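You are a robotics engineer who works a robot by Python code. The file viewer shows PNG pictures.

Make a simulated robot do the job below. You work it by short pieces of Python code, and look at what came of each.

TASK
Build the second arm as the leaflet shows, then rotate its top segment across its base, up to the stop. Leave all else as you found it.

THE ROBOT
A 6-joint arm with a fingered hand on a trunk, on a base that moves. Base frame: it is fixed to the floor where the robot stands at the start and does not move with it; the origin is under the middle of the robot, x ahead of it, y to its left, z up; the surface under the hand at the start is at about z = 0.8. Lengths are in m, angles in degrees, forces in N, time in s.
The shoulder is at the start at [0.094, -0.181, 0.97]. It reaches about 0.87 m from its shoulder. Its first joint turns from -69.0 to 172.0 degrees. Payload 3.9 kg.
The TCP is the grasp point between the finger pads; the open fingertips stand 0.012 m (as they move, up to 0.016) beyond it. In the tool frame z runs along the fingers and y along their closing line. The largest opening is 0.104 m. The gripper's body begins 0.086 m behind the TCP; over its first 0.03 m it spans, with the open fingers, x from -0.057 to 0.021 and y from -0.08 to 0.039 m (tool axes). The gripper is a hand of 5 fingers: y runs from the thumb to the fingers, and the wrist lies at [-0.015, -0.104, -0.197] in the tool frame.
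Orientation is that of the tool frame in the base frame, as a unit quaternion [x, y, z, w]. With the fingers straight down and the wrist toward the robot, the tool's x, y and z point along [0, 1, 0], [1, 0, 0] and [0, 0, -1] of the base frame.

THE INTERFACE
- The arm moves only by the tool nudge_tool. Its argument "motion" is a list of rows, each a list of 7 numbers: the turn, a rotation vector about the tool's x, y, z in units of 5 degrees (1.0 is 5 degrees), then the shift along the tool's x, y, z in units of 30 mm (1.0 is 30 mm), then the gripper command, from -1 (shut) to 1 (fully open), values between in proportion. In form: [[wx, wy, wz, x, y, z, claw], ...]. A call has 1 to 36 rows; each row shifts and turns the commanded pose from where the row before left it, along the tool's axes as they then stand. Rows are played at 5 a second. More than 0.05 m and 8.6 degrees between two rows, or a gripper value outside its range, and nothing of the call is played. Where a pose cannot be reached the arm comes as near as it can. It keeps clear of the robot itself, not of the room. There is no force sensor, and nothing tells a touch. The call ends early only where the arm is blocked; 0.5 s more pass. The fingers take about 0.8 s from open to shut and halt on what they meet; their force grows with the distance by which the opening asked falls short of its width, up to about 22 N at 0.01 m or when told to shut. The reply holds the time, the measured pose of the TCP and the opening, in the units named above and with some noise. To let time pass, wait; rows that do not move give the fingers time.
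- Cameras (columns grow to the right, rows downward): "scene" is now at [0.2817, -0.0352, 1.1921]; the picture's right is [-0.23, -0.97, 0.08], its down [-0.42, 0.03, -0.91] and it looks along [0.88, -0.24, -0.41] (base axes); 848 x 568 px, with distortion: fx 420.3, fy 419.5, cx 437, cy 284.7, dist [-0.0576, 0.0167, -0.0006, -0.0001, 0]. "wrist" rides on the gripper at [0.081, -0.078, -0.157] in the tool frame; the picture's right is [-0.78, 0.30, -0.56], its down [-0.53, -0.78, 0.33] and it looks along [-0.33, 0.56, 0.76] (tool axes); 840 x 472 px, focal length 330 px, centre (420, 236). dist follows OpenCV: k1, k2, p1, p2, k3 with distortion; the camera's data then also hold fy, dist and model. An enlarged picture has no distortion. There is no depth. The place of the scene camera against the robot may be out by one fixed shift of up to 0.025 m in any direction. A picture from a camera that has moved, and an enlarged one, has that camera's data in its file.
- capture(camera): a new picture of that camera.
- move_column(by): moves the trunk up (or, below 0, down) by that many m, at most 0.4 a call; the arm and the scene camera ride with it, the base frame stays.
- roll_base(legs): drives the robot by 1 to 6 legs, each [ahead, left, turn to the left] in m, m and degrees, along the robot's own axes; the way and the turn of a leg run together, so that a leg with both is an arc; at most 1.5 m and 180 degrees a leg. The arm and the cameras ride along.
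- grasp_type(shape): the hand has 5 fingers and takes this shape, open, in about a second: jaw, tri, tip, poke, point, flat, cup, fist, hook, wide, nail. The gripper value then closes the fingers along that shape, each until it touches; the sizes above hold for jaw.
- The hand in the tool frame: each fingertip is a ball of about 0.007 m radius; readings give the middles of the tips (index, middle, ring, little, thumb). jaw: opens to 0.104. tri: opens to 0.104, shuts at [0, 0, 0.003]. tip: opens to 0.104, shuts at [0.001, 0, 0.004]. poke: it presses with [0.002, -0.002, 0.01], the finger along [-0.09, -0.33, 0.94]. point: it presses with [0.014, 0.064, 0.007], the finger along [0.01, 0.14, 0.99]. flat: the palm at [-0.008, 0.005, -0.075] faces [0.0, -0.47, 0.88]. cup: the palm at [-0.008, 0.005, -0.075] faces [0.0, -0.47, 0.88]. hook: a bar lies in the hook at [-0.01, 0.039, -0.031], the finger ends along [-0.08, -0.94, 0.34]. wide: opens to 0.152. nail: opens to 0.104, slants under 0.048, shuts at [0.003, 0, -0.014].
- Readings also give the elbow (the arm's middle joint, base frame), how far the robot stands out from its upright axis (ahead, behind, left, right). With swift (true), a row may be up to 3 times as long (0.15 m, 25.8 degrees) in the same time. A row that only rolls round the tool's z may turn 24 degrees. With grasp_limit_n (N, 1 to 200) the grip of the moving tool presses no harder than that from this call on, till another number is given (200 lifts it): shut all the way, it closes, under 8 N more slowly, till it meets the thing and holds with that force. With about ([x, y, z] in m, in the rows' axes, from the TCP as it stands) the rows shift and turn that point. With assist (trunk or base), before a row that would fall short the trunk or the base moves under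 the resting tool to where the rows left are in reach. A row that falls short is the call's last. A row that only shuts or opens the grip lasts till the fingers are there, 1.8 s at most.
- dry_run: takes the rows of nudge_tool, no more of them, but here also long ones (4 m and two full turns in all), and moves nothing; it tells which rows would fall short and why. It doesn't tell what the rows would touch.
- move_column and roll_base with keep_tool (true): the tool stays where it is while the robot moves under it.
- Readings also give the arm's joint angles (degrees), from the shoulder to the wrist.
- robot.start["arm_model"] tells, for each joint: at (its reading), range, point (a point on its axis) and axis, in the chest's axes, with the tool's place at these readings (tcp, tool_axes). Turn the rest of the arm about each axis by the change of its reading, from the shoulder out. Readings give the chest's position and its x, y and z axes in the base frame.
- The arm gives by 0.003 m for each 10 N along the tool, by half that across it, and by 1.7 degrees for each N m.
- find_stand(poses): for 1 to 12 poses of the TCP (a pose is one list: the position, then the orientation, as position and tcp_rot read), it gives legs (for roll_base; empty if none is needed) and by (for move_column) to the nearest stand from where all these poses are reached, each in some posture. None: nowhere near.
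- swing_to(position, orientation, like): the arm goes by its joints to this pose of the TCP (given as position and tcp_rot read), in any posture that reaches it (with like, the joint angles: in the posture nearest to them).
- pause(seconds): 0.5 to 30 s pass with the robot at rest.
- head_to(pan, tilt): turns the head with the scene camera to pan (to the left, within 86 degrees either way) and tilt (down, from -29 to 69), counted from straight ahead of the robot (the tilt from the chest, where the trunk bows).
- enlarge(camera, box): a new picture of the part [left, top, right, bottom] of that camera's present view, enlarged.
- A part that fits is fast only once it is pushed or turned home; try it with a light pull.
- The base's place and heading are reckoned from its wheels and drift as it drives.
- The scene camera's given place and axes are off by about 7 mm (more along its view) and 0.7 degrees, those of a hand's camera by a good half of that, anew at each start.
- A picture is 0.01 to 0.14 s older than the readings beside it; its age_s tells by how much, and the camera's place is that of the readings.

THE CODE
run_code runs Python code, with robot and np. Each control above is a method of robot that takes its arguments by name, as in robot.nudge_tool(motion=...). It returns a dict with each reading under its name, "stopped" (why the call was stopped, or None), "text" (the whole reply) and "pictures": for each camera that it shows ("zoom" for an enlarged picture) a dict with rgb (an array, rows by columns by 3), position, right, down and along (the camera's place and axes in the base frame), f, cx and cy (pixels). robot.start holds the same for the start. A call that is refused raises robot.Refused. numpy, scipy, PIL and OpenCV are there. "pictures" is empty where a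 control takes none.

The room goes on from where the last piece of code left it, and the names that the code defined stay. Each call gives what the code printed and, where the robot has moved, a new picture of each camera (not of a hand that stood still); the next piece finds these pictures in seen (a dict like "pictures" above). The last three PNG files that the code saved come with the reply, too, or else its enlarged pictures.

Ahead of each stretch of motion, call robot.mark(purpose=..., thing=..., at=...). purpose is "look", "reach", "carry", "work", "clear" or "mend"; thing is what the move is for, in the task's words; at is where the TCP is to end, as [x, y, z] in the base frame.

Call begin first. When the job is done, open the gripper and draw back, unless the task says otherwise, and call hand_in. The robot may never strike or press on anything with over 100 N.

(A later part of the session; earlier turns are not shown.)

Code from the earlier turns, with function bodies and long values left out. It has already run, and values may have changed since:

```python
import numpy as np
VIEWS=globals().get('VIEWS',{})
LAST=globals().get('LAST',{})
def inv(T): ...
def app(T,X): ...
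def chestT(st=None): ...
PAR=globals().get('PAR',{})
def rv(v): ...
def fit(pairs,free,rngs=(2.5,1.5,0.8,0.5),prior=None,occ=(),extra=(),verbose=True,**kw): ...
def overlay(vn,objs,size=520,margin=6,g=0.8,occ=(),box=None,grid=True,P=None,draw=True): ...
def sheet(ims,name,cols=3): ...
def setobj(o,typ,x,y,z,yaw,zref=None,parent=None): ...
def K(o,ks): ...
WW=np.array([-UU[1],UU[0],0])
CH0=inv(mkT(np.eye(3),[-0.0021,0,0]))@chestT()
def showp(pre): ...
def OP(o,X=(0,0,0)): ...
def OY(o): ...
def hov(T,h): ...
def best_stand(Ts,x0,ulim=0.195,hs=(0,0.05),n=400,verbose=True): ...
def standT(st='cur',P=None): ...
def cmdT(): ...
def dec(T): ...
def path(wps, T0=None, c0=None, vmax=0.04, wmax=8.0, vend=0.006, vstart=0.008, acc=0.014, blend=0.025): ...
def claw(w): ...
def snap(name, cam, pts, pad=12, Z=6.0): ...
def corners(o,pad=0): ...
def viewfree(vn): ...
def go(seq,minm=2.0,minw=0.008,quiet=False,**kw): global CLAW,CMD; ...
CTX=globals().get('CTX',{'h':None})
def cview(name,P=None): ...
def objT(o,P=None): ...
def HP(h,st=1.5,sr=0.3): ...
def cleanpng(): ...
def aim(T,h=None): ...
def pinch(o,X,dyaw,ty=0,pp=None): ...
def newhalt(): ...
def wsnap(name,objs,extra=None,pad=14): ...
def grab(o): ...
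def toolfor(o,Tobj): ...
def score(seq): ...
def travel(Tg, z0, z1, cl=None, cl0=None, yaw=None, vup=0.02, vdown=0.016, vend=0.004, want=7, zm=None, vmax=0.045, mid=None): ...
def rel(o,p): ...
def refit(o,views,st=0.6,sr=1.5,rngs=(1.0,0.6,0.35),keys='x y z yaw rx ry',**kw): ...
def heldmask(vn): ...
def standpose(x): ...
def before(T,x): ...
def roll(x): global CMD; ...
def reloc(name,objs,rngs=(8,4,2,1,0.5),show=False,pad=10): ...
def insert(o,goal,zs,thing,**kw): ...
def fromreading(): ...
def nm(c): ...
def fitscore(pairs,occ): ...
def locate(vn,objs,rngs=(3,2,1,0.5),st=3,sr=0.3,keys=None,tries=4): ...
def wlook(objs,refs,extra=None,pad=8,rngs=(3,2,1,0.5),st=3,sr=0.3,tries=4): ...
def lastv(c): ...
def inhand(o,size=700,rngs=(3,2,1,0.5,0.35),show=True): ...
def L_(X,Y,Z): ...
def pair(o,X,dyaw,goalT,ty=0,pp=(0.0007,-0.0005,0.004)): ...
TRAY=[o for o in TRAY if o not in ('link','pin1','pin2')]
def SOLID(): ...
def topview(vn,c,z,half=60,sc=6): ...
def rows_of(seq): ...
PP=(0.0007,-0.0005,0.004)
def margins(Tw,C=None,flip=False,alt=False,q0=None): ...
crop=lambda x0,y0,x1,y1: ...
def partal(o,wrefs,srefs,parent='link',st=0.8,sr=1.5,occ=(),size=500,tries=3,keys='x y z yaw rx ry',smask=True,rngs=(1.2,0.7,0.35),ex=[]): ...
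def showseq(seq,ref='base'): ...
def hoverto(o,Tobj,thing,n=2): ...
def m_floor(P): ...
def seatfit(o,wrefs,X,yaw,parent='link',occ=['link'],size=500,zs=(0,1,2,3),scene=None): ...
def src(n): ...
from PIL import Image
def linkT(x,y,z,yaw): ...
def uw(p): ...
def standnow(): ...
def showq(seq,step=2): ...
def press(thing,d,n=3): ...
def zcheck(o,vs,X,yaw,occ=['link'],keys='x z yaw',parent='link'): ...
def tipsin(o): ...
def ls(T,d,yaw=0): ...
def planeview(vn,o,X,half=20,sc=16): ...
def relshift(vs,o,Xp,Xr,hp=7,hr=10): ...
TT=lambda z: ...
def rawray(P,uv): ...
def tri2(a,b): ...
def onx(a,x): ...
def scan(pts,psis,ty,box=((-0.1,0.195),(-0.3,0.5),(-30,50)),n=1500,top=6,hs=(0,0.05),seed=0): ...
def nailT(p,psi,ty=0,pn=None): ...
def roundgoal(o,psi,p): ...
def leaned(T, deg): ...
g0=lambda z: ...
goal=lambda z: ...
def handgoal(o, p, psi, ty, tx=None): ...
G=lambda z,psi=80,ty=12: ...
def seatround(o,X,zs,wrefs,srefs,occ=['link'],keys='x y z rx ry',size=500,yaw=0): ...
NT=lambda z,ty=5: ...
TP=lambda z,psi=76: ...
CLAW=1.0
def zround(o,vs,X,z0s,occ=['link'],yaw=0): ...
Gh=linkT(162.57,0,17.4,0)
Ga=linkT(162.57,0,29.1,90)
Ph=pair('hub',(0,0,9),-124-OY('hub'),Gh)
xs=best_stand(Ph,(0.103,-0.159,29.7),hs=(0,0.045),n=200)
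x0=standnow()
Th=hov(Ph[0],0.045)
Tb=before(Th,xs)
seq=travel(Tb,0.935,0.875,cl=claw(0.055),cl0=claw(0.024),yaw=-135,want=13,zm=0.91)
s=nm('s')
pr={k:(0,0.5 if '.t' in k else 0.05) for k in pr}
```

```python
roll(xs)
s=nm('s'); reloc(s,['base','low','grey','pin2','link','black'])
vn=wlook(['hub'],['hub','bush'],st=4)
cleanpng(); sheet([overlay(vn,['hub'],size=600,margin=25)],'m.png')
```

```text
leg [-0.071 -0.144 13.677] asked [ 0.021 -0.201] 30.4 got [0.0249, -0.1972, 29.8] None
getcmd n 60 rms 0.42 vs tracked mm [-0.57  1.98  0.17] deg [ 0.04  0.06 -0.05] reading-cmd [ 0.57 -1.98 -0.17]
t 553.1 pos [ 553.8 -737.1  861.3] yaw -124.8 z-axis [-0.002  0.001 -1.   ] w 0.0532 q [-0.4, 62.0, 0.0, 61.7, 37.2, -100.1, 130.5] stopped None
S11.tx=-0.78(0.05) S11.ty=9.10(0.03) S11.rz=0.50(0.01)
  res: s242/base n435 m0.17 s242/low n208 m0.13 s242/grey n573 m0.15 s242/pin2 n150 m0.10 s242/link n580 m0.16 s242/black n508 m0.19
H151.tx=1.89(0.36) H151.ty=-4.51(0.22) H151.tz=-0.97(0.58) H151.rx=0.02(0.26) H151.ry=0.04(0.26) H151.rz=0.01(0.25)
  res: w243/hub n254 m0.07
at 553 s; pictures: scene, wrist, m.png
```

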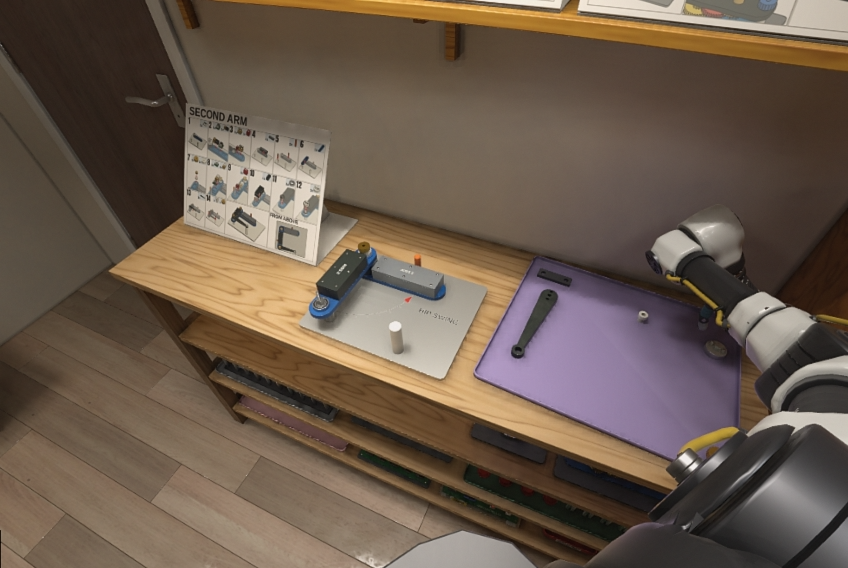

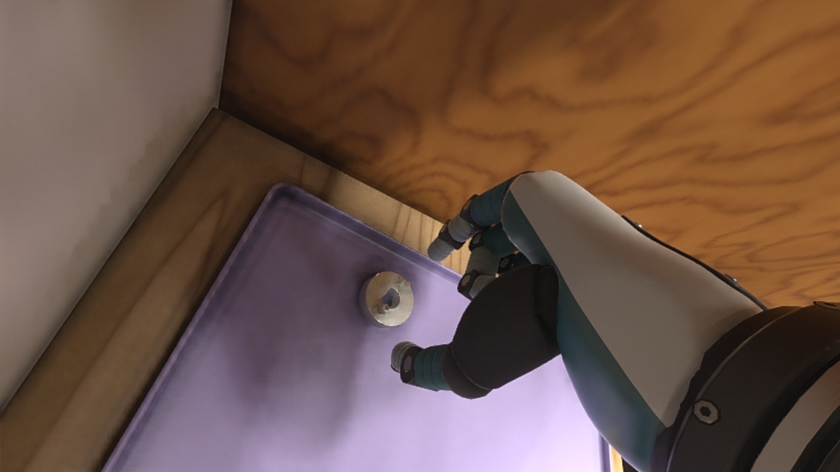

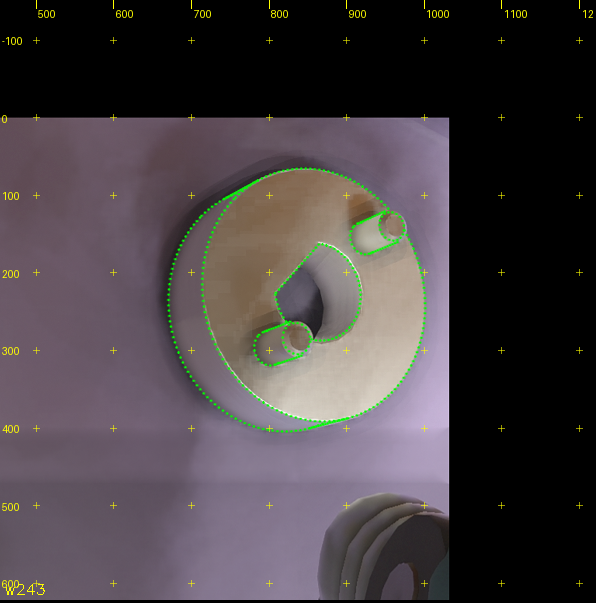

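```python
a=topview(vn,OP('hub',(0,0,0)),0.8125,half=60,sc=6); cleanpng(); Image.fromarray(a).save('a.png')
cview(vn)
Tgp=pinch('hub',(0,0,9.2),-124-OY('hub'),0,PP); Tg=aim(Tgp)
robot.mark(purpose='reach',thing='hub with two pins',at=[float(x) for x in Tg[:3,3]])
w=0.046
seq=path([(hov(Tg,0.028),claw(w),0.012),(hov(Tg,0.009),claw(w),0.009)],vmax=0.014,vend=0.004,blend=0.008)
go(seq)
vn=wlook(['hub'],['hub'],st=3); tipsin('hub'); showp(CTX['h']+'.')
sheet([overlay(vn,['hub'],size=600,margin=25)],'m.png')
```

```text
rows 4 min margin 16 at 0 end 20 wall 0.039 max dq 4 end q [  7  56   0  51  28 -95 125]
t 554.6 pos [ 550.7 -740.7  826.7] yaw -123.9 z-axis [ 0.  0. -1.] w 0.0466 q [4.2, 56.8, 0.0, 53.6, 29.9, -95.4, 126.4] stopped None
   meas-cmd mm [ 0.66 -0.06 -0.47] deg(tool) [-0.   -0.04 -0.07]
H152.tx=0.37(0.32) H152.ty=-3.29(0.09) H152.tz=-1.69(0.50) H152.rx=-0.02(0.26) H152.ry=0.03(0.27) H152.rz=0.03(0.23)
  res: w244/hub n254 m0.07
[[8.3, -30.9, 18.0], [-12.3, -0.4, 69.5], [-13.1, 29.1, 18.8]]
H152.tx=0.4 H152.ty=-3.3 H152.tz=-1.7 H152.rx=-0.0 H152.ry=0.0 H152.rz=0.0
at 555 s; pictures: scene, wrist, a.png, m.png
```

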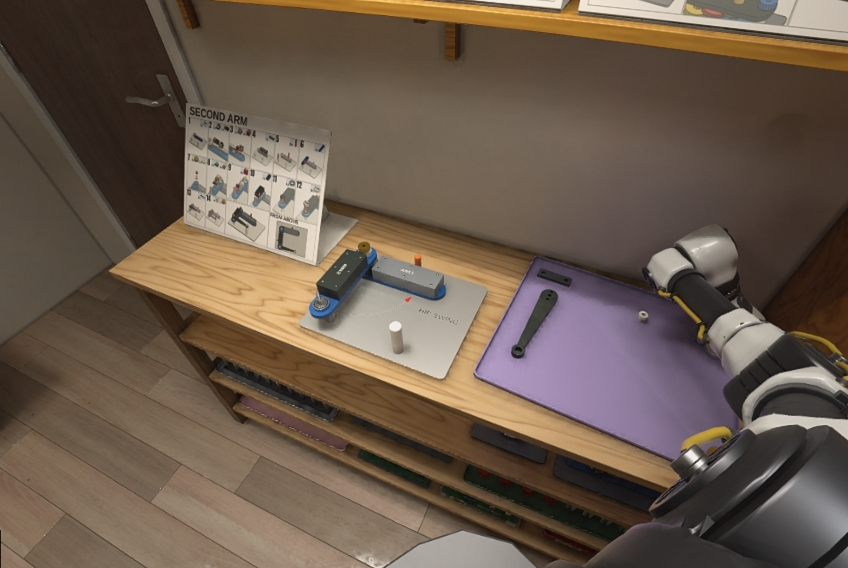

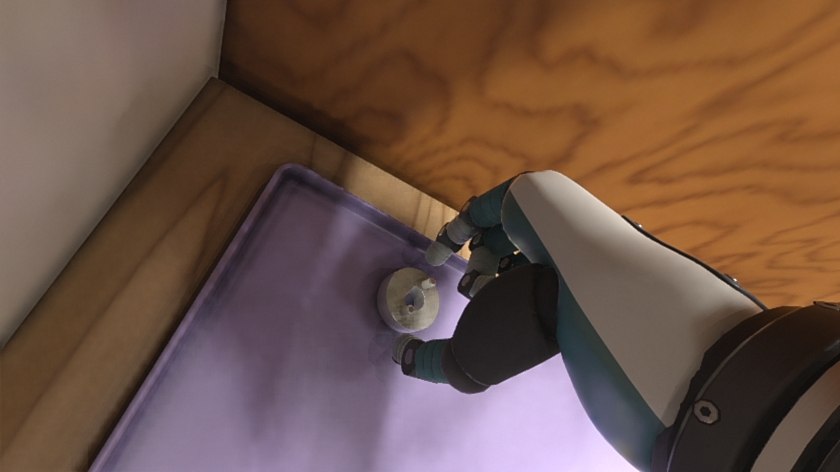

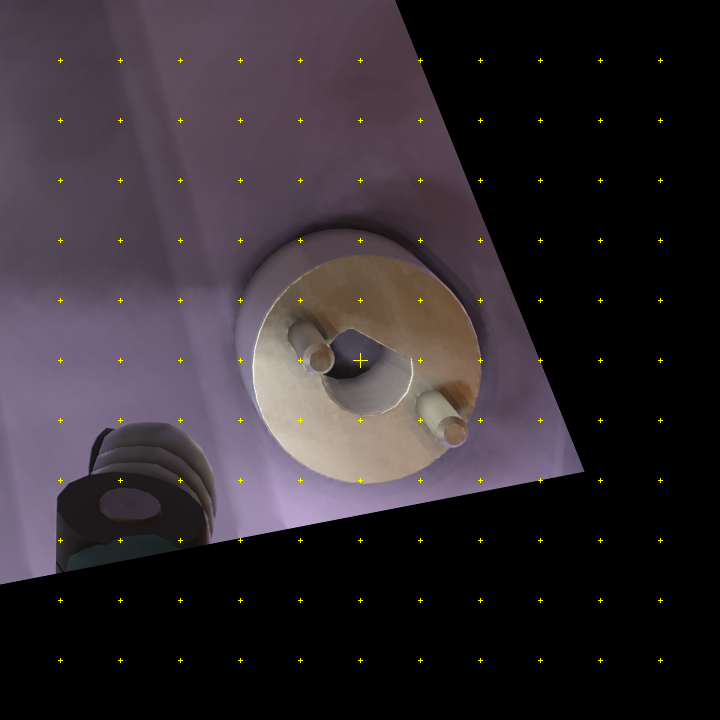

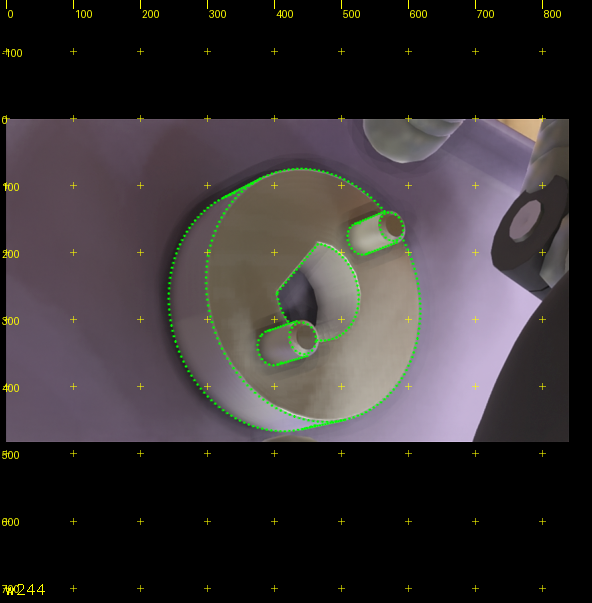

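```python
P=seen['wrist']; S_=standT()
for uv in [(350,207),(405,236),(345,213),(400,243)]:
    o,d=rawray(P,uv); o=app(S_,o); d=S_[:3,:3]@d
    for z in (0.8125,0.804):
        X=o+d*(z-o[2])/d[2]; print(uv,z,'w rel hub %.1f'%((X-OP('hub',(0,0,0)))@WW*1e3+-3))
cview(vn)
Tgp=pinch('hub',(0,0,9.2),-124-OY('hub'),0,(-0.0004,-0.0008,0.0035)); Tg=aim(Tgp)
print((Tg[:3,3]-cmdT()[:3,3])*1e3)
```

```text
(350, 207) 0.8125 w rel hub -44.6
(350, 207) 0.804 w rel hub -50.0
(405, 236) 0.8125 w rel hub -43.3
(405, 236) 0.804 w rel hub -48.6
(345, 213) 0.8125 w rel hub -39.2
(345, 213) 0.804 w rel hub -44.3
(400, 243) 0.8125 w rel hub -36.8
(400, 243) 0.804 w rel hub -41.8
[ 2.2628 -2.0818 -8.7825]
at 555 s; pictures: none, as the robot has not moved
```

```python
go([(hov(Tg,0.006),claw(w)),(hov(Tg,0.002),claw(w)),(Tg,claw(w)),(Tg,-1.0)])
print(np.round(np.array(LAST['fingertips'])*1e3,1).tolist())
hprev=CTX['h']; fromreading(); vn=wsnap(nm('w'),['hub']); heldmask(vn); h=VIEWS[vn]['halt']
for k in ('tx','ty','tz','rx','ry','rz'): PAR[h+'.'+k]=PAR[hprev+'.'+k]
cview(vn); refit('hub',[vn],st=2,sr=3,rngs=(3,2,1,0.5,0.35)); cview(vn); tipsin('hub')
im=overlay(vn,['hub'],size=600,margin=15); cview(vn); grab('hub'); TRAY.remove('hub')
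cleanpng(); sheet([im],'m.png')
```

```text
rows 4 min margin 17 at 2 end 17 wall 0.036 max dq 7 end q [ 11  53   0  45  23 -92 122]
t 556.7 pos [ 552.3 -743.3  818.9] yaw -123.9 z-axis [ 0.  0. -1.] w 0.0348 q [8.0, 54.9, 0.0, 48.7, 26.3, -93.5, 123.9] stopped None
   meas-cmd mm [-0.08 -0.56  0.51] deg(tool) [-0.03 -0.01 -0.09]
[[1.1, 24.0, 4.0], [-7.9, -3.1, -51.1], [-25.1, -6.7, -58.3], [-35.4, -7.6, -63.9], [0.1, -21.9, 1.8]]
hub.x=552.13(0.51) hub.y=-746.26(0.19) hub.z=-0.38(0.63) hub.yaw=-52.62(0.39) hub.rx=0.59(0.59) hub.ry=-2.46(0.58)
  res: w245/hub n216 m0.07
[[9.1, -21.4, 9.8], [-7.1, 3.6, 64.2], [-6.5, 21.8, 10.5]]
hub.x=0.5 hub.y=-0.4 hub.z=-13.1 hub.yaw=71.4 hub.rx=1.7 hub.ry=1.9
at 557 s; pictures: scene, wrist, m.png
```

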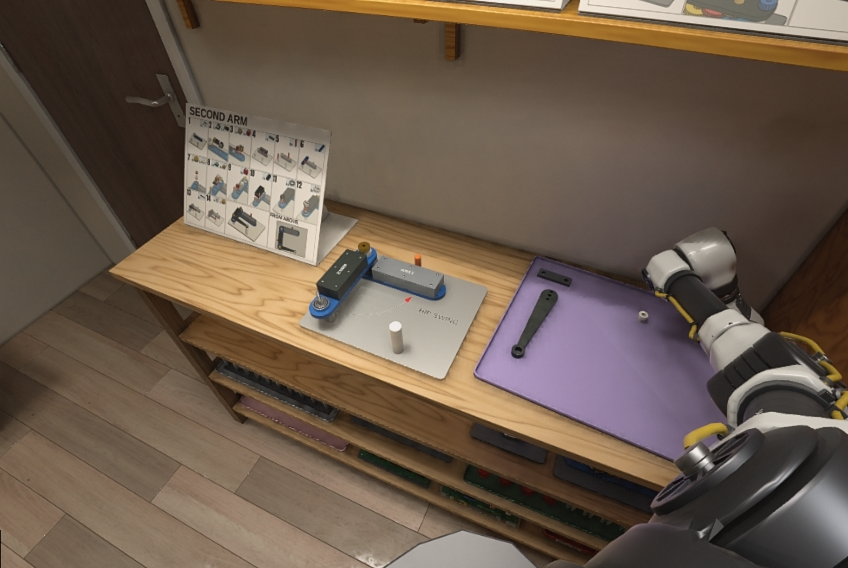

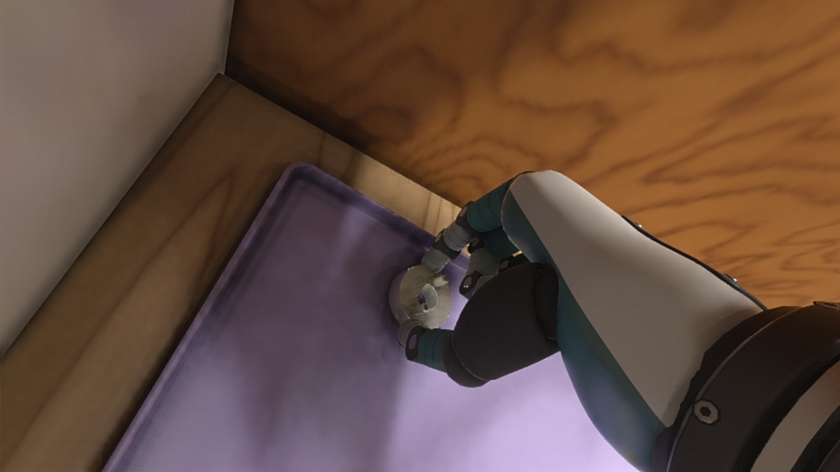

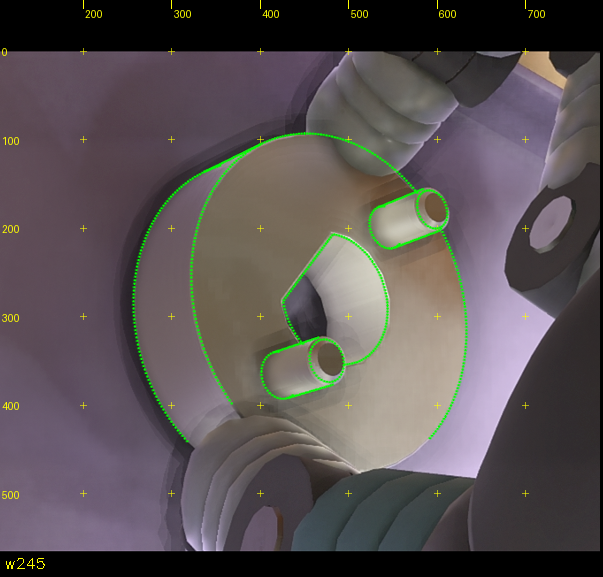

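```python
T0=cmdT(); robot.mark(purpose='carry',thing='hub with two pins',at=[float(x) for x in L_(162.6,0,30)])
go([(hov(T0,z),CLAW) for z in (0.004,0.012,0.022)])
print(np.round(np.array(LAST['fingertips'])*1e3,1).tolist())
inhand('hub',size=500); showp('hub.')
goal=lambda z:linkT(162.57,0,z,0)
Tg=toolfor('hub',goal(56)); print(dec(Tg).round(3))
seq=travel(Tg,0.865,0.932,yaw=84,zm=0.91,want=13,vmax=0.042)
showseq(seq); print(score(seq)); print(len(seq),robot.dry_run(motion=rows_of(seq[:36]))['text'][:150])
```

```text
rows 3 min margin 18 at 0 end 19 wall 0.036 max dq 3 end q [  7  57   0  52  29 -96 125]
t 557.7 pos [ 551.1 -743.8  840.4] yaw -123.9 z-axis [ 0.001 -0.002 -1.   ] w 0.0316 q [3.2, 58.7, 0.0, 55.4, 32.0, -96.7, 126.7] stopped None
   meas-cmd mm [-1.28 -1.08  0.01] deg(tool) [-0.1   0.13 -0.09]
[[-1.7, 23.8, 2.9], [-8.3, -3.0, -57.7], [-24.9, -6.6, -64.2], [-36.3, -5.6, -70.3], [5.4, -22.9, 2.9]]
hub.x=0.01(0.42) hub.y=0.69(0.35) hub.z=-13.84(0.63) hub.yaw=64.47(0.48) hub.rx=2.20(0.49) hub.ry=-0.13(0.65)
  res: w246/hub n214 m0.08
[[8.5, -22.3, 11.0], [-6.9, -0.1, 71.8], [-5.2, 22.9, 10.8]]
hub.x=0.0 hub.y=0.7 hub.z=-13.8 hub.yaw=64.5 hub.rx=2.2 hub.ry=-0.1
[ 0.647  0.003  0.922 89.906  0.131 -2.197]
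bend [ 0.029  0.021  0.    -5.511]
[713, 72, 45]-124 [699, 68, 56]-120 [675, 62, 60]-114 [644, 54, 63]-106 [614, 46, 67]-98 [584, 38, 70]-90 [554, 31, 74]-82 [523, 23, 77]-74 [493, 15, 81]-66 [463, 7, 84]-59 [432, 0, 88]-51 [402, -8, 91]-43 [372, -16, 95]-35 [341, -24, 98]-27 [315, -32, 101]-19 [292, -42, 102]-11 [269, -51, 104]-3 [246, -61, 105]5 [223, -70, 107]13 [200, -79, 109]20 [177, -89, 110]28 [154, -98, 112]36 [131, -108, 113]44 [108, -117, 115]52 [86, -127, 116]60 [63, -136, 118]68 [41, -145, 119]76 [23, -153, 121]82 [9, -158, 121]86 [0, -162, 119]90 [-1, -162, 112]90
(np.float64(14.554613280297222), np.float64(0.0360314543726741), np.float64(8.836174310222873))
31 every row is in reach
fingertips at the last pose, as now bent (base frame): [[0.652, 0.017, 0.919], [0.657, -0.009, 0.98], [0.674, -0.012, 0.988], [0
at 558 s; pictures: scene, wrist, m.png
```

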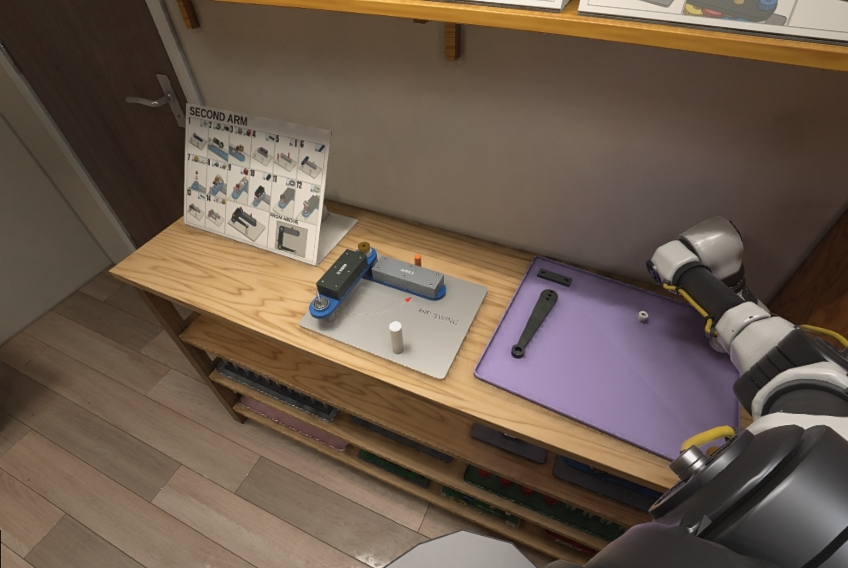

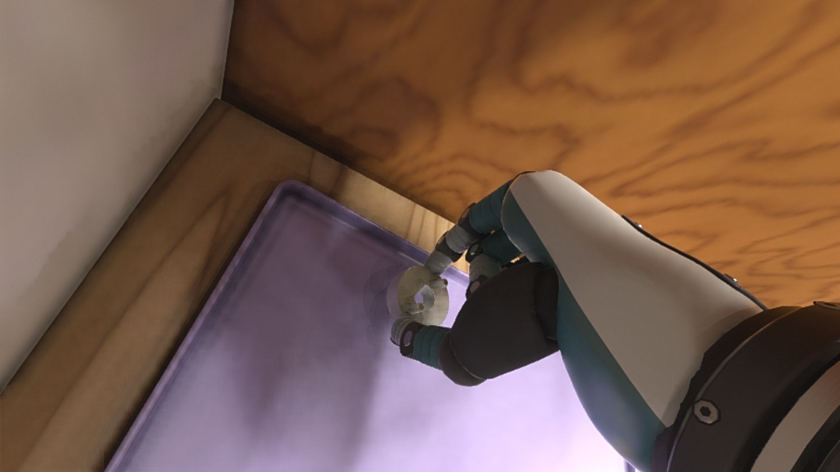

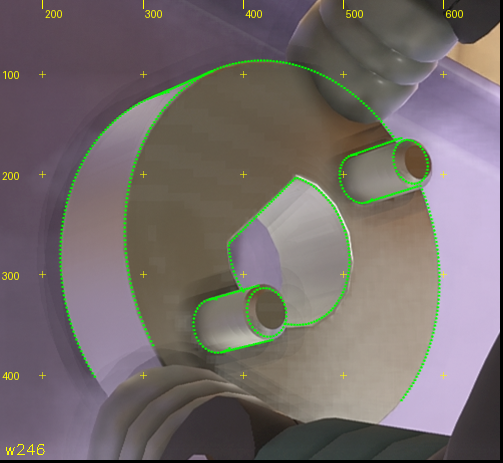

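```python
go([(cmdT(),CLAW),(cmdT(),CLAW)],grasp_limit_n=13,quiet=True)
print(LAST['width'],np.round(np.array(LAST['fingertips'])*1e3,1).tolist())
inhand('hub',size=500); showp('hub.')
```

```text
rows 2 min margin 19 at 0 end 19 wall 0.036 max dq 4 end q [  7  57   0  52  29 -96 124]
0.0321 [[-0.9, 24.4, 3.9], [-8.0, -1.2, -59.0], [-24.3, -5.5, -66.1], [-36.8, -4.1, -70.3], [0.5, -22.4, 2.5]]
hub.x=0.26(0.39) hub.y=-0.53(0.34) hub.z=-13.68(0.61) hub.yaw=67.55(0.39) hub.rx=1.86(0.49) hub.ry=0.58(0.63)
  res: w247/hub n215 m0.06
[[9.1, -22.2, 10.0], [-5.6, 0.1, 72.9], [-7.4, 21.6, 10.9]]
hub.x=0.3 hub.y=-0.5 hub.z=-13.7 hub.yaw=67.6 hub.rx=1.9 hub.ry=0.6
at 559 s; pictures: scene, wrist, m.png
```

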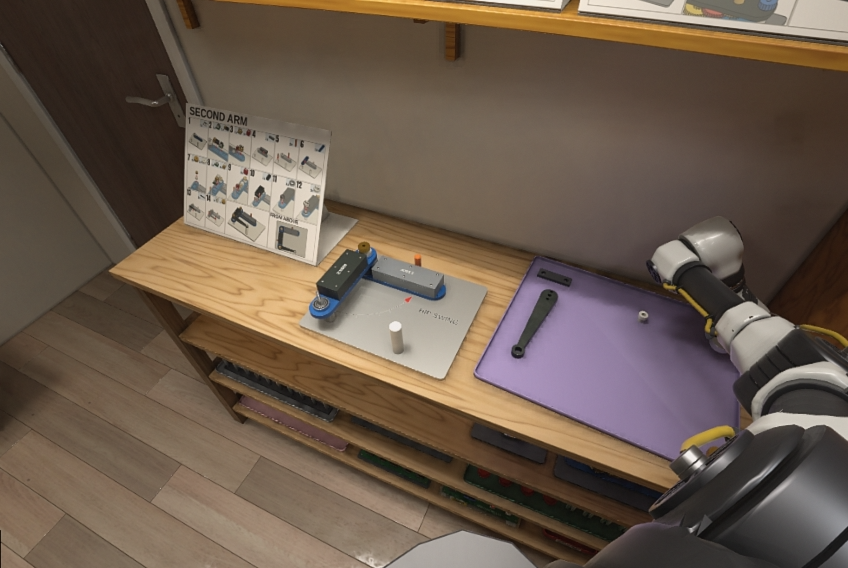

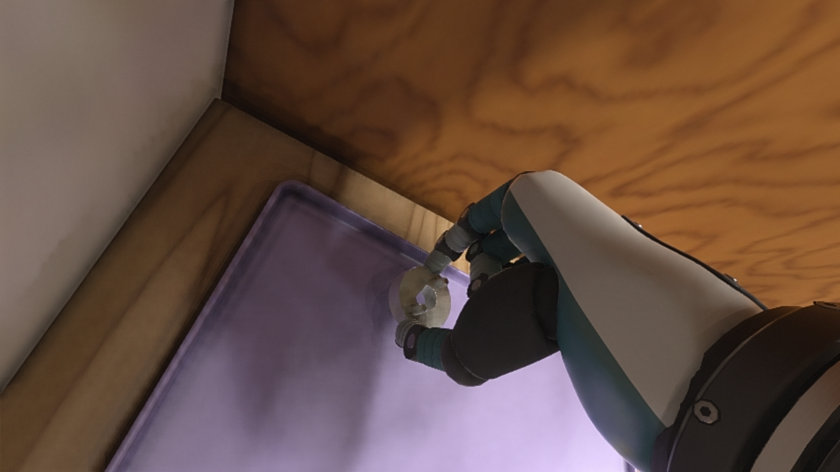

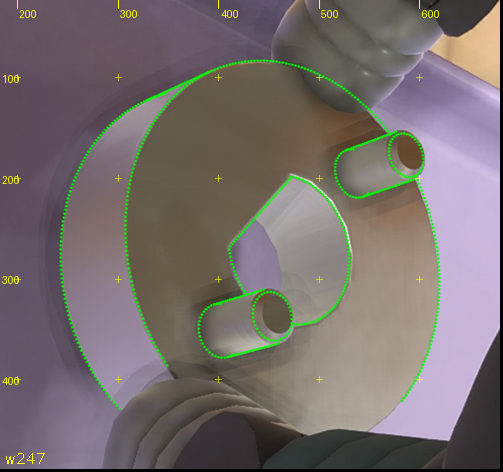

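```python
Tg=toolfor('hub',goal(56)); Tg[:3,3]-=np.array([1.5,-3,0])*1e-3; print(dec(Tg).round(3))
seq=travel(Tg,0.865,0.932,yaw=84,zm=0.91,want=13,vmax=0.04)
print(score(seq))
robot.mark(purpose='carry',thing='hub with two pins',at=[float(x) for x in Tg[:3,3]])
go(seq)
R6=['link','black','base','bear']
ims=partal('hub',R6,['link','black','base','grey'],occ=['link'],st=1.5,sr=4,rngs=(2,1.2,0.7,0.35),smask=False)
showp(CTX['h']+'.'); showp('hub.'); tipsin('hub')
cleanpng(); sheet(ims,'m.png')
```

```text
[ 0.645  0.006  0.922 86.837 -0.575 -1.862]
bend [ 0.029  0.021  0.    -5.511]
(np.float64(13.838274641188098), np.float64(0.036006466914262146), np.float64(8.773540335209361))
rows 31 min margin 14 at 7 end 19 wall 0.036 max dq 9 end q [ 50   0   0  59  30 -85 -54]
t 565.9 pos [644.3   7.  920.9] yaw 86.7 z-axis [ 0.03   0.009 -0.999] w 0.033 q [48.8, 0.3, 0.0, 61.6, 29.8, -85.7, -53.0] stopped None
   meas-cmd mm [-0.51  1.11 -0.6 ] deg(tool) [-0.05  0.16  0.11]
H156.tx=-1.73(0.16) H156.ty=0.01(0.31) H156.tz=1.10(0.50) H156.rx=-0.00(0.23) H156.ry=-0.01(0.19) H156.rz=0.00(0.09)
  res: w248/link n241 m0.07 w248/black n79 m0.02 w248/base n2 m0.05 w248/bear n69 m0.17
s249.tx=0.66(0.28) s249.ty=-0.00(0.39) s249.tz=-0.45(0.31) s249.rx=-0.02(0.02) s249.ry=-0.01(0.03) s249.rz=0.04(0.02)
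  res: s249/link n607 m0.18 s249/black n332 m0.17 s249/base n195 m0.18 s249/grey n388 m0.10
hub.x=0.06(0.25) hub.y=-1.10(0.24) hub.z=-14.44(0.39) hub.yaw=70.77(0.38) hub.rx=1.87(0.46) hub.ry=0.88(0.52)
  res: w248/hub n209 m0.06 s249/hub n121 m0.30
hub in link: xyz [166.16  -1.36  56.36] yaw 3.21 lean x 0.12 y -0.29 deg
H156.tx=-1.7 H156.ty=0.0 H156.tz=1.1 H156.rx=-0.0 H156.ry=-0.0 H156.rz=0.0
hub.x=0.1 hub.y=-1.1 hub.z=-14.4 hub.yaw=70.8 hub.rx=1.9 hub.ry=0.9
[[8.3, -20.3, 11.1], [-5.0, 0.8, 73.6], [-5.6, 22.3, 11.1]]
at 566 s; pictures: scene, wrist, m.png
```

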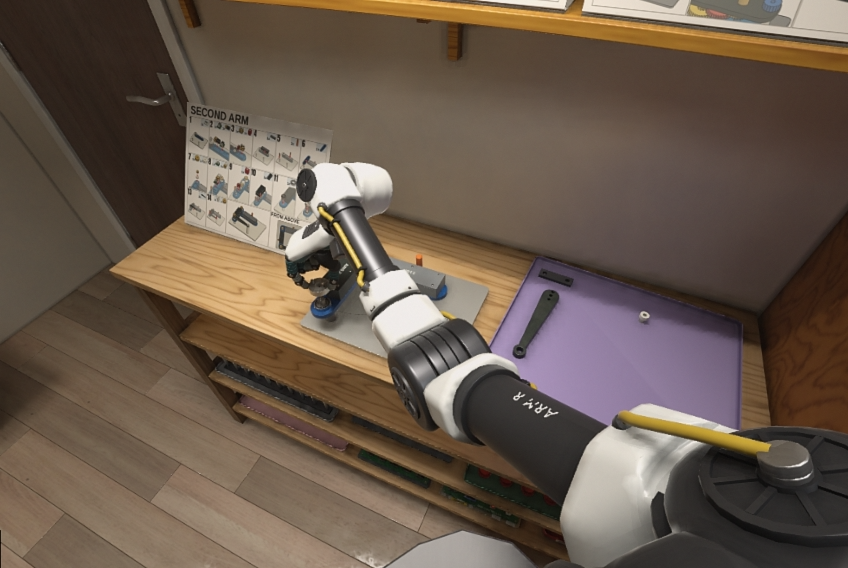

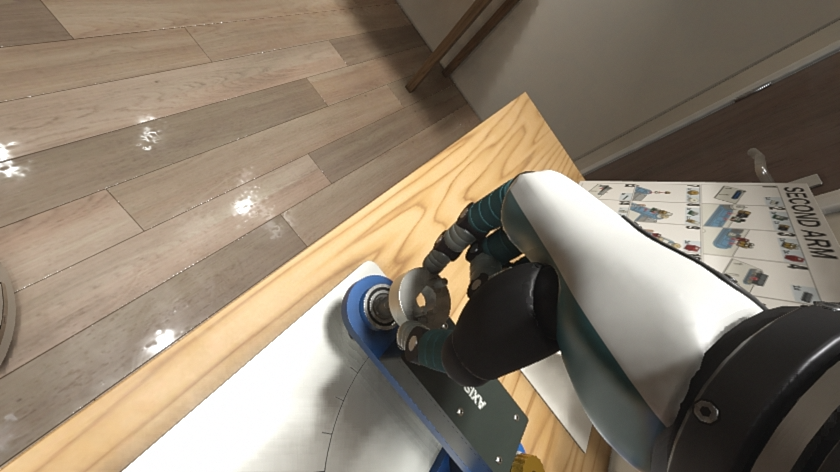

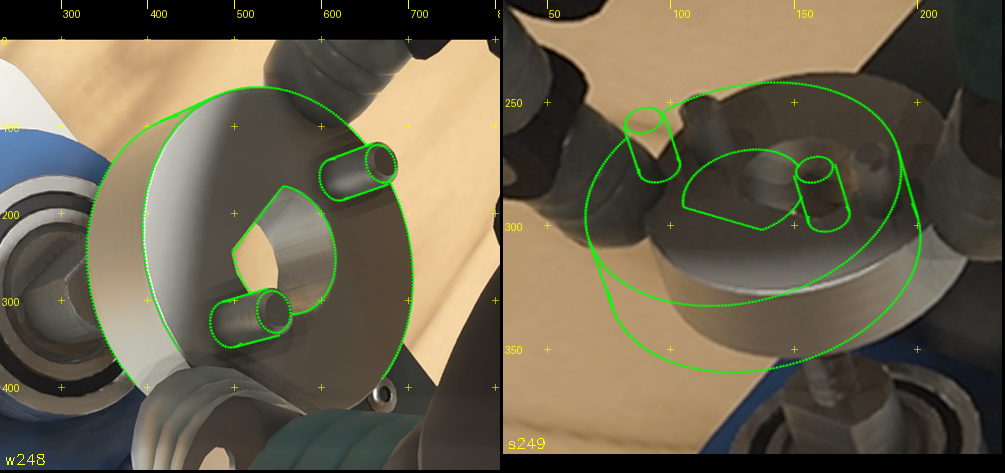

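```python
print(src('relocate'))
vn='w248'; s='s249'; h=VIEWS[vn]['halt']; print(h,VIEWS[s]['halt'])
best=[]
for d in [(2,-5,-1),(1,-7,0),(3,-3,-1),(0,-5,1),(4,-6,-1),(2,-8,-2)]:
    PAR.update(dict(zip(K(h,'tx ty tz'),d))); PAR.update({k:0 for k in K(h,'rx ry rz')}); cview(vn)
    pairs=[(vn,o) for o in R6]; occ=SOLID()+['black','hub']
    pr={k:(PAR[k],s_) for k,(m,s_) in HP(h,3,0.3).items()}
    fit(pairs,K(h,'tx ty tz'),rngs=(3,2,1),occ=occ,prior=pr,verbose=False); fit(pairs,list(pr),rngs=(1,0.5,0.35),occ=occ,prior=pr,verbose=False)
    sc=fitscore(pairs,occ); print(d,[round(float(PAR[k]),2) for k in pr],round(sc)); best.append((sc,{k:PAR[k] for k in pr}))
PAR.update(max(best,key=lambda b:b[0])[1]); cview(vn)
refit('hub',[vn,s],st=1,sr=2,rngs=(1.2,0.7,0.35),occ=['link']); cview(vn); rel('hub','link')
ims=[overlay(vn,R6[:2]+['bear'],size=700,occ=occ),overlay(s,['hub'],size=500,margin=10)]; cview(vn)
cleanpng(); sheet(ims,'m.png')
```

```text
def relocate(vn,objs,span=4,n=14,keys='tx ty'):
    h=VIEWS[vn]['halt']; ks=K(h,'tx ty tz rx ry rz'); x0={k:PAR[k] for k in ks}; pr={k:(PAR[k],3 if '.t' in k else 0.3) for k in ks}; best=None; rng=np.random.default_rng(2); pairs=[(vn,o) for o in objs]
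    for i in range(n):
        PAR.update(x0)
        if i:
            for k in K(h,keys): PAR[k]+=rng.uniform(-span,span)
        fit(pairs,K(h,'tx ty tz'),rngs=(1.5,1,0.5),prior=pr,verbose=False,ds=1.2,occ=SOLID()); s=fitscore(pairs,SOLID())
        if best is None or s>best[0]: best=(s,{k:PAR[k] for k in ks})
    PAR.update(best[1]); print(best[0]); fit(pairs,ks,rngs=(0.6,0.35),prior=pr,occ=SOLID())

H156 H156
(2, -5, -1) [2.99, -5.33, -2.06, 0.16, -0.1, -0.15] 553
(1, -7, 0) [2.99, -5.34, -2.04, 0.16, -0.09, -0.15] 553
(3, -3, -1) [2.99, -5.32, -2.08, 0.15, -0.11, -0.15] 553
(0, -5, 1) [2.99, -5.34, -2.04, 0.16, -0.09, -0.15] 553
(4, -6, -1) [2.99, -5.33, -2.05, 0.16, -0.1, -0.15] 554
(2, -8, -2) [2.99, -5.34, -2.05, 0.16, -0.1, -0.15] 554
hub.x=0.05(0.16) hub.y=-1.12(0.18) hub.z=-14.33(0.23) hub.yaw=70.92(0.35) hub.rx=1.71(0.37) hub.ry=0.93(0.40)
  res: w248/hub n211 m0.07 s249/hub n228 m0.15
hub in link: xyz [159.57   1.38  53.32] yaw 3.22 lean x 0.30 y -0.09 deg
at 566 s; pictures: m.png
```

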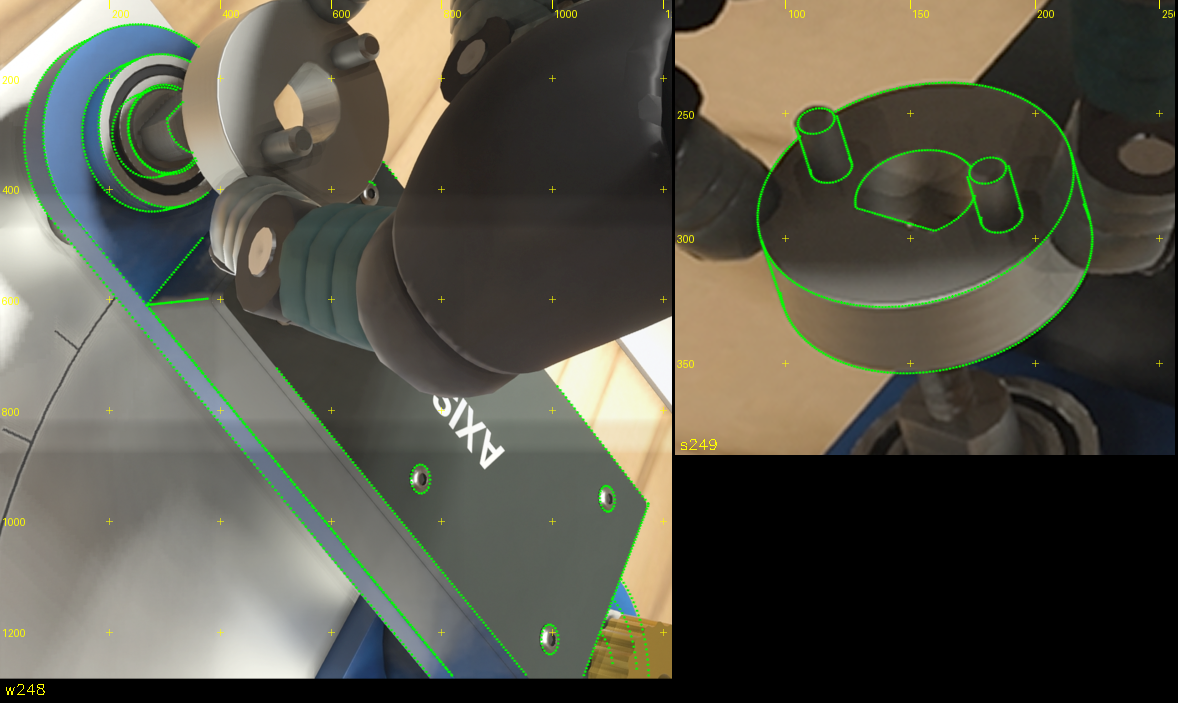

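```python
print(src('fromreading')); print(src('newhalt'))
_locate0=globals().get('_locate0',locate); GUESS=[None]
def locate(vn,objs,rngs=(3,2,1,0.5),st=3,sr=0.3,keys=None,tries=4):
    h=VIEWS[vn]['halt']; ks=K(h,'tx ty tz rx ry rz'); pairs=[(vn,o) for o in objs]; occ=SOLID()
    pr={k:(PAR[k],s) for k,(m,s) in HP(h,st,sr).items()}; x0={k:PAR[k] for k in ks}; best=None
    starts=[np.array([x0[k] for k in ks[:3]])]
    if GUESS[0] is not None: starts+=[np.array(GUESS[0]),np.r_[GUESS[0][:2],x0[ks[2]]]]
    starts+=[starts[-1]+d for d in [(0.3,-1.6,0),(-1,-1,-1.5),(1,-1,1.5),(0,1.5,0)][:max(tries-1,0)]]
    for s0 in starts:
        PAR.update(x0); PAR.update(dict(zip(ks[:3],s0))); p2=dict(pr); p2.update({k:(PAR[k],st) for k in ks[:3]})
        fit(pairs,ks[:3],rngs=rngs[:2],occ=occ,prior=p2,verbose=False,ds=1.6)
        fit(pairs,ks,rngs=(1.5,1,0.5),occ=occ,prior=p2,verbose=False,ds=1.6)
        s=fitscore(pairs,occ)
        if best is None or s>best[0]: best=(s,{k:PAR[k] for k in ks},p2)
    PAR.update(best[1]); fit(pairs,ks,rngs=(0.6,0.35),occ=occ,prior=best[2]); GUESS[0]=[PAR[k] for k in ks[:3]]
GUESS[0]=[3,-5.3,-2]
cview('w248'); TT=lambda z:aim(toolfor('hub',goal(z)))
robot.mark(purpose='carry',thing='hub with two pins',at=[float(x) for x in TT(32)[:3,3]])
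go([(TT(z),CLAW) for z in (53,50,43,36,32)])
ims=partal('hub',R6,['link','black','base','grey'],occ=['link'],st=0.6,sr=1.5,smask=False)
showp(CTX['h']+'.'); showp('hub.'); tipsin('hub')
cleanpng(); sheet(ims,'m.png')
```

```text
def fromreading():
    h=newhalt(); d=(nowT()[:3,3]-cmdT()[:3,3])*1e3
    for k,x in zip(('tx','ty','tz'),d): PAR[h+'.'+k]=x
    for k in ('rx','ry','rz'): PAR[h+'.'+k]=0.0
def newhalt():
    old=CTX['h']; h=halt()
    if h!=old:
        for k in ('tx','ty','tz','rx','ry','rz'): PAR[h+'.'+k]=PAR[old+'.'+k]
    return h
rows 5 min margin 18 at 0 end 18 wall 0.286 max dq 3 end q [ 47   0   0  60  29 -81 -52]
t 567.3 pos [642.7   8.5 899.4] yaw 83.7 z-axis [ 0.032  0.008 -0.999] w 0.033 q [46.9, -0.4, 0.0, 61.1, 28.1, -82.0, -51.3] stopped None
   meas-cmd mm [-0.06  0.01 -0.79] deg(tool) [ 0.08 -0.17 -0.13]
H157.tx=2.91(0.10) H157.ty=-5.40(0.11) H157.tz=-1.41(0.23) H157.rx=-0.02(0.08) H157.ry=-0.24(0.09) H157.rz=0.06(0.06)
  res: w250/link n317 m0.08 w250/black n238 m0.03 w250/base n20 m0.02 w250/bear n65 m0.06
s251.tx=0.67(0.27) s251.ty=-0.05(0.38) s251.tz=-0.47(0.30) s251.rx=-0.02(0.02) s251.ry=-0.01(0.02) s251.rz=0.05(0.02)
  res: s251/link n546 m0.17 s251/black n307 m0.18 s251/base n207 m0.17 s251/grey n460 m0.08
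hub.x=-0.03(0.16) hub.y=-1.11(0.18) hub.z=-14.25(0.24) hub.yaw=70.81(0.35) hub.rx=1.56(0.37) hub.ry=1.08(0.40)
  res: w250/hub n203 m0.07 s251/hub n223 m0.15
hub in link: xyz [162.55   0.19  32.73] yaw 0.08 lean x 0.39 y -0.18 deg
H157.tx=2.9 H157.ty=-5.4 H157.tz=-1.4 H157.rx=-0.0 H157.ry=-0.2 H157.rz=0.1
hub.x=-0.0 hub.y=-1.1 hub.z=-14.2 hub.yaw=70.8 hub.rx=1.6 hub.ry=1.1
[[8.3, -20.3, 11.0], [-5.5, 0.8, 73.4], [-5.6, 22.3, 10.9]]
at 567 s; pictures: scene, wrist, m.png
```

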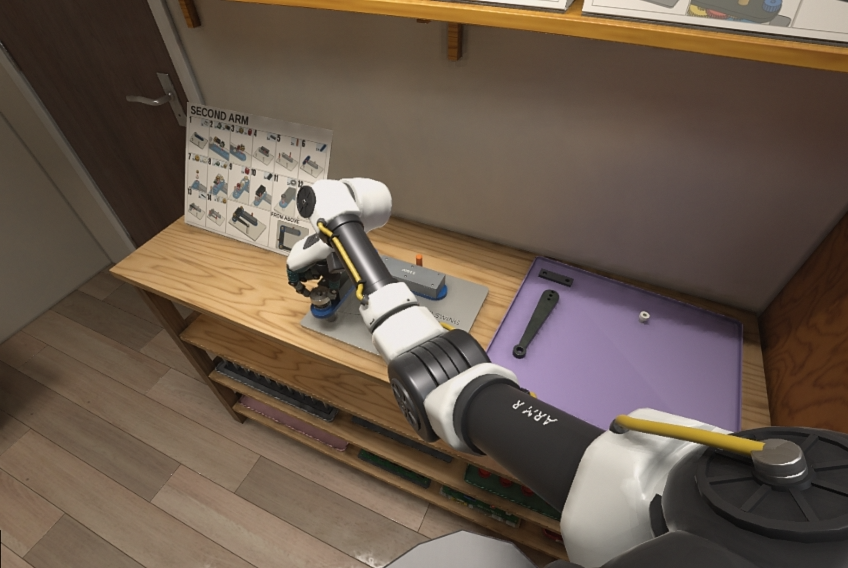

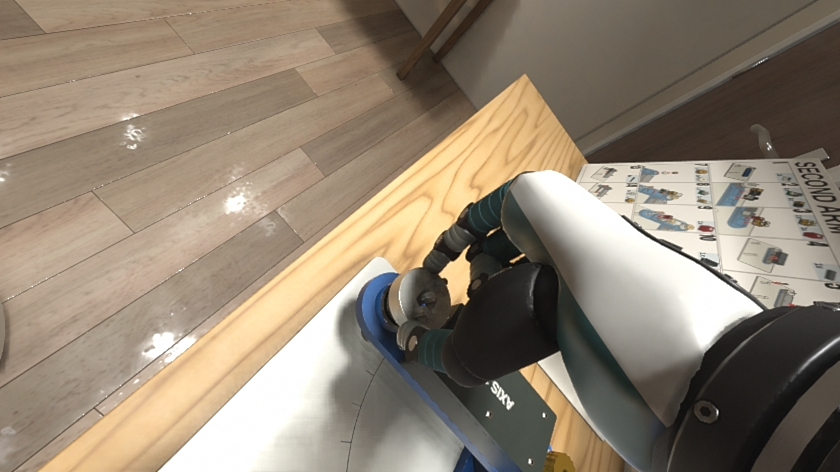

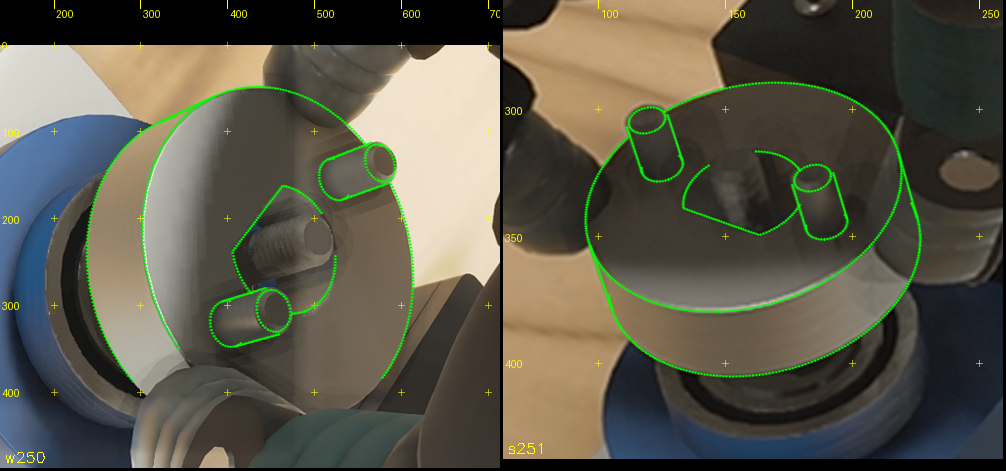

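```python
zp=insert('hub',goal,[31,29.6,28,26.3,24.8],'hub with two pins')
if zp<26.2:
    insert('hub',goal,[22.5,20,18,16.6],'hub with two pins')
ims=partal('hub',R6,['link','black','base','grey'],occ=['link'],st=0.6,sr=1.5,smask=False)
showp(CTX['h']+'.'); showp('hub.'); tipsin('hub'); V1=lastv('w')
cleanpng(); sheet(ims,'m.png')
```

```text
rows 5 min margin 19 at 2 end 19 wall 0.285 max dq 2 end q [ 47   0   0  58  30 -80 -52]
t 568.8 pos [642.9   8.6 891.4] yaw 83.6 z-axis [ 0.021  0.015 -1.   ] w 0.0329 q [46.9, -0.1, 0.0, 59.5, 29.2, -80.8, -51.9] stopped None
   meas-cmd mm [ 0.    0.01 -0.87] deg(tool) [ 0.08  0.23 -0.11]
by the readings the part is at z 24.73 (asked 24.8)
rows 4 min margin 19 at 2 end 19 wall 0.285 max dq 1 end q [ 47   0   0  57  30 -79 -53]
t 569.8 pos [644.2   9.7 885.5] yaw 83.6 z-axis [ 0.023  0.017 -1.   ] w 0.0333 q [47.0, -0.1, 0.0, 58.1, 29.4, -79.6, -52.6] stopped None
   meas-cmd mm [1.29 1.12 1.43] deg(tool) [-0.04  0.13 -0.11]
by the readings the part is at z 26.83 (asked 16.6)
H158.tx=3.20(0.11) H158.ty=-5.13(0.10) H158.tz=0.31(0.24) H158.rx=0.20(0.10) H158.ry=-0.01(0.09) H158.rz=0.32(0.06)
  res: w252/link n308 m0.08 w252/black n216 m0.03 w252/base n24 m0.09 w252/bear n34 m0.05
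s253.tx=1.10(0.27) s253.ty=-0.24(0.38) s253.tz=-1.06(0.31) s253.rx=-0.01(0.02) s253.ry=-0.02(0.03) s253.rz=0.01(0.02)
  res: s253/link n557 m0.18 s253/black n242 m0.20 s253/base n206 m0.20 s253/grey n467 m0.12
hub.x=0.05(0.16) hub.y=-1.10(0.17) hub.z=-13.93(0.24) hub.yaw=70.72(0.36) hub.rx=1.54(0.38) hub.ry=0.95(0.41)
  res: w252/hub n203 m0.08 s253/hub n229 m0.16
hub in link: xyz [162.54  -0.47  18.64] yaw 0.18 lean x -0.32 y 0.22 deg
H158.tx=3.2 H158.ty=-5.1 H158.tz=0.3 H158.rx=0.2 H158.ry=-0.0 H158.rz=0.3
hub.x=0.1 hub.y=-1.1 hub.z=-13.9 hub.yaw=70.7 hub.rx=1.5 hub.ry=0.9
[[8.2, -20.3, 10.7], [-5.5, 0.7, 73.1], [-5.7, 22.3, 10.6]]
at 570 s; pictures: scene, wrist, m.png
```

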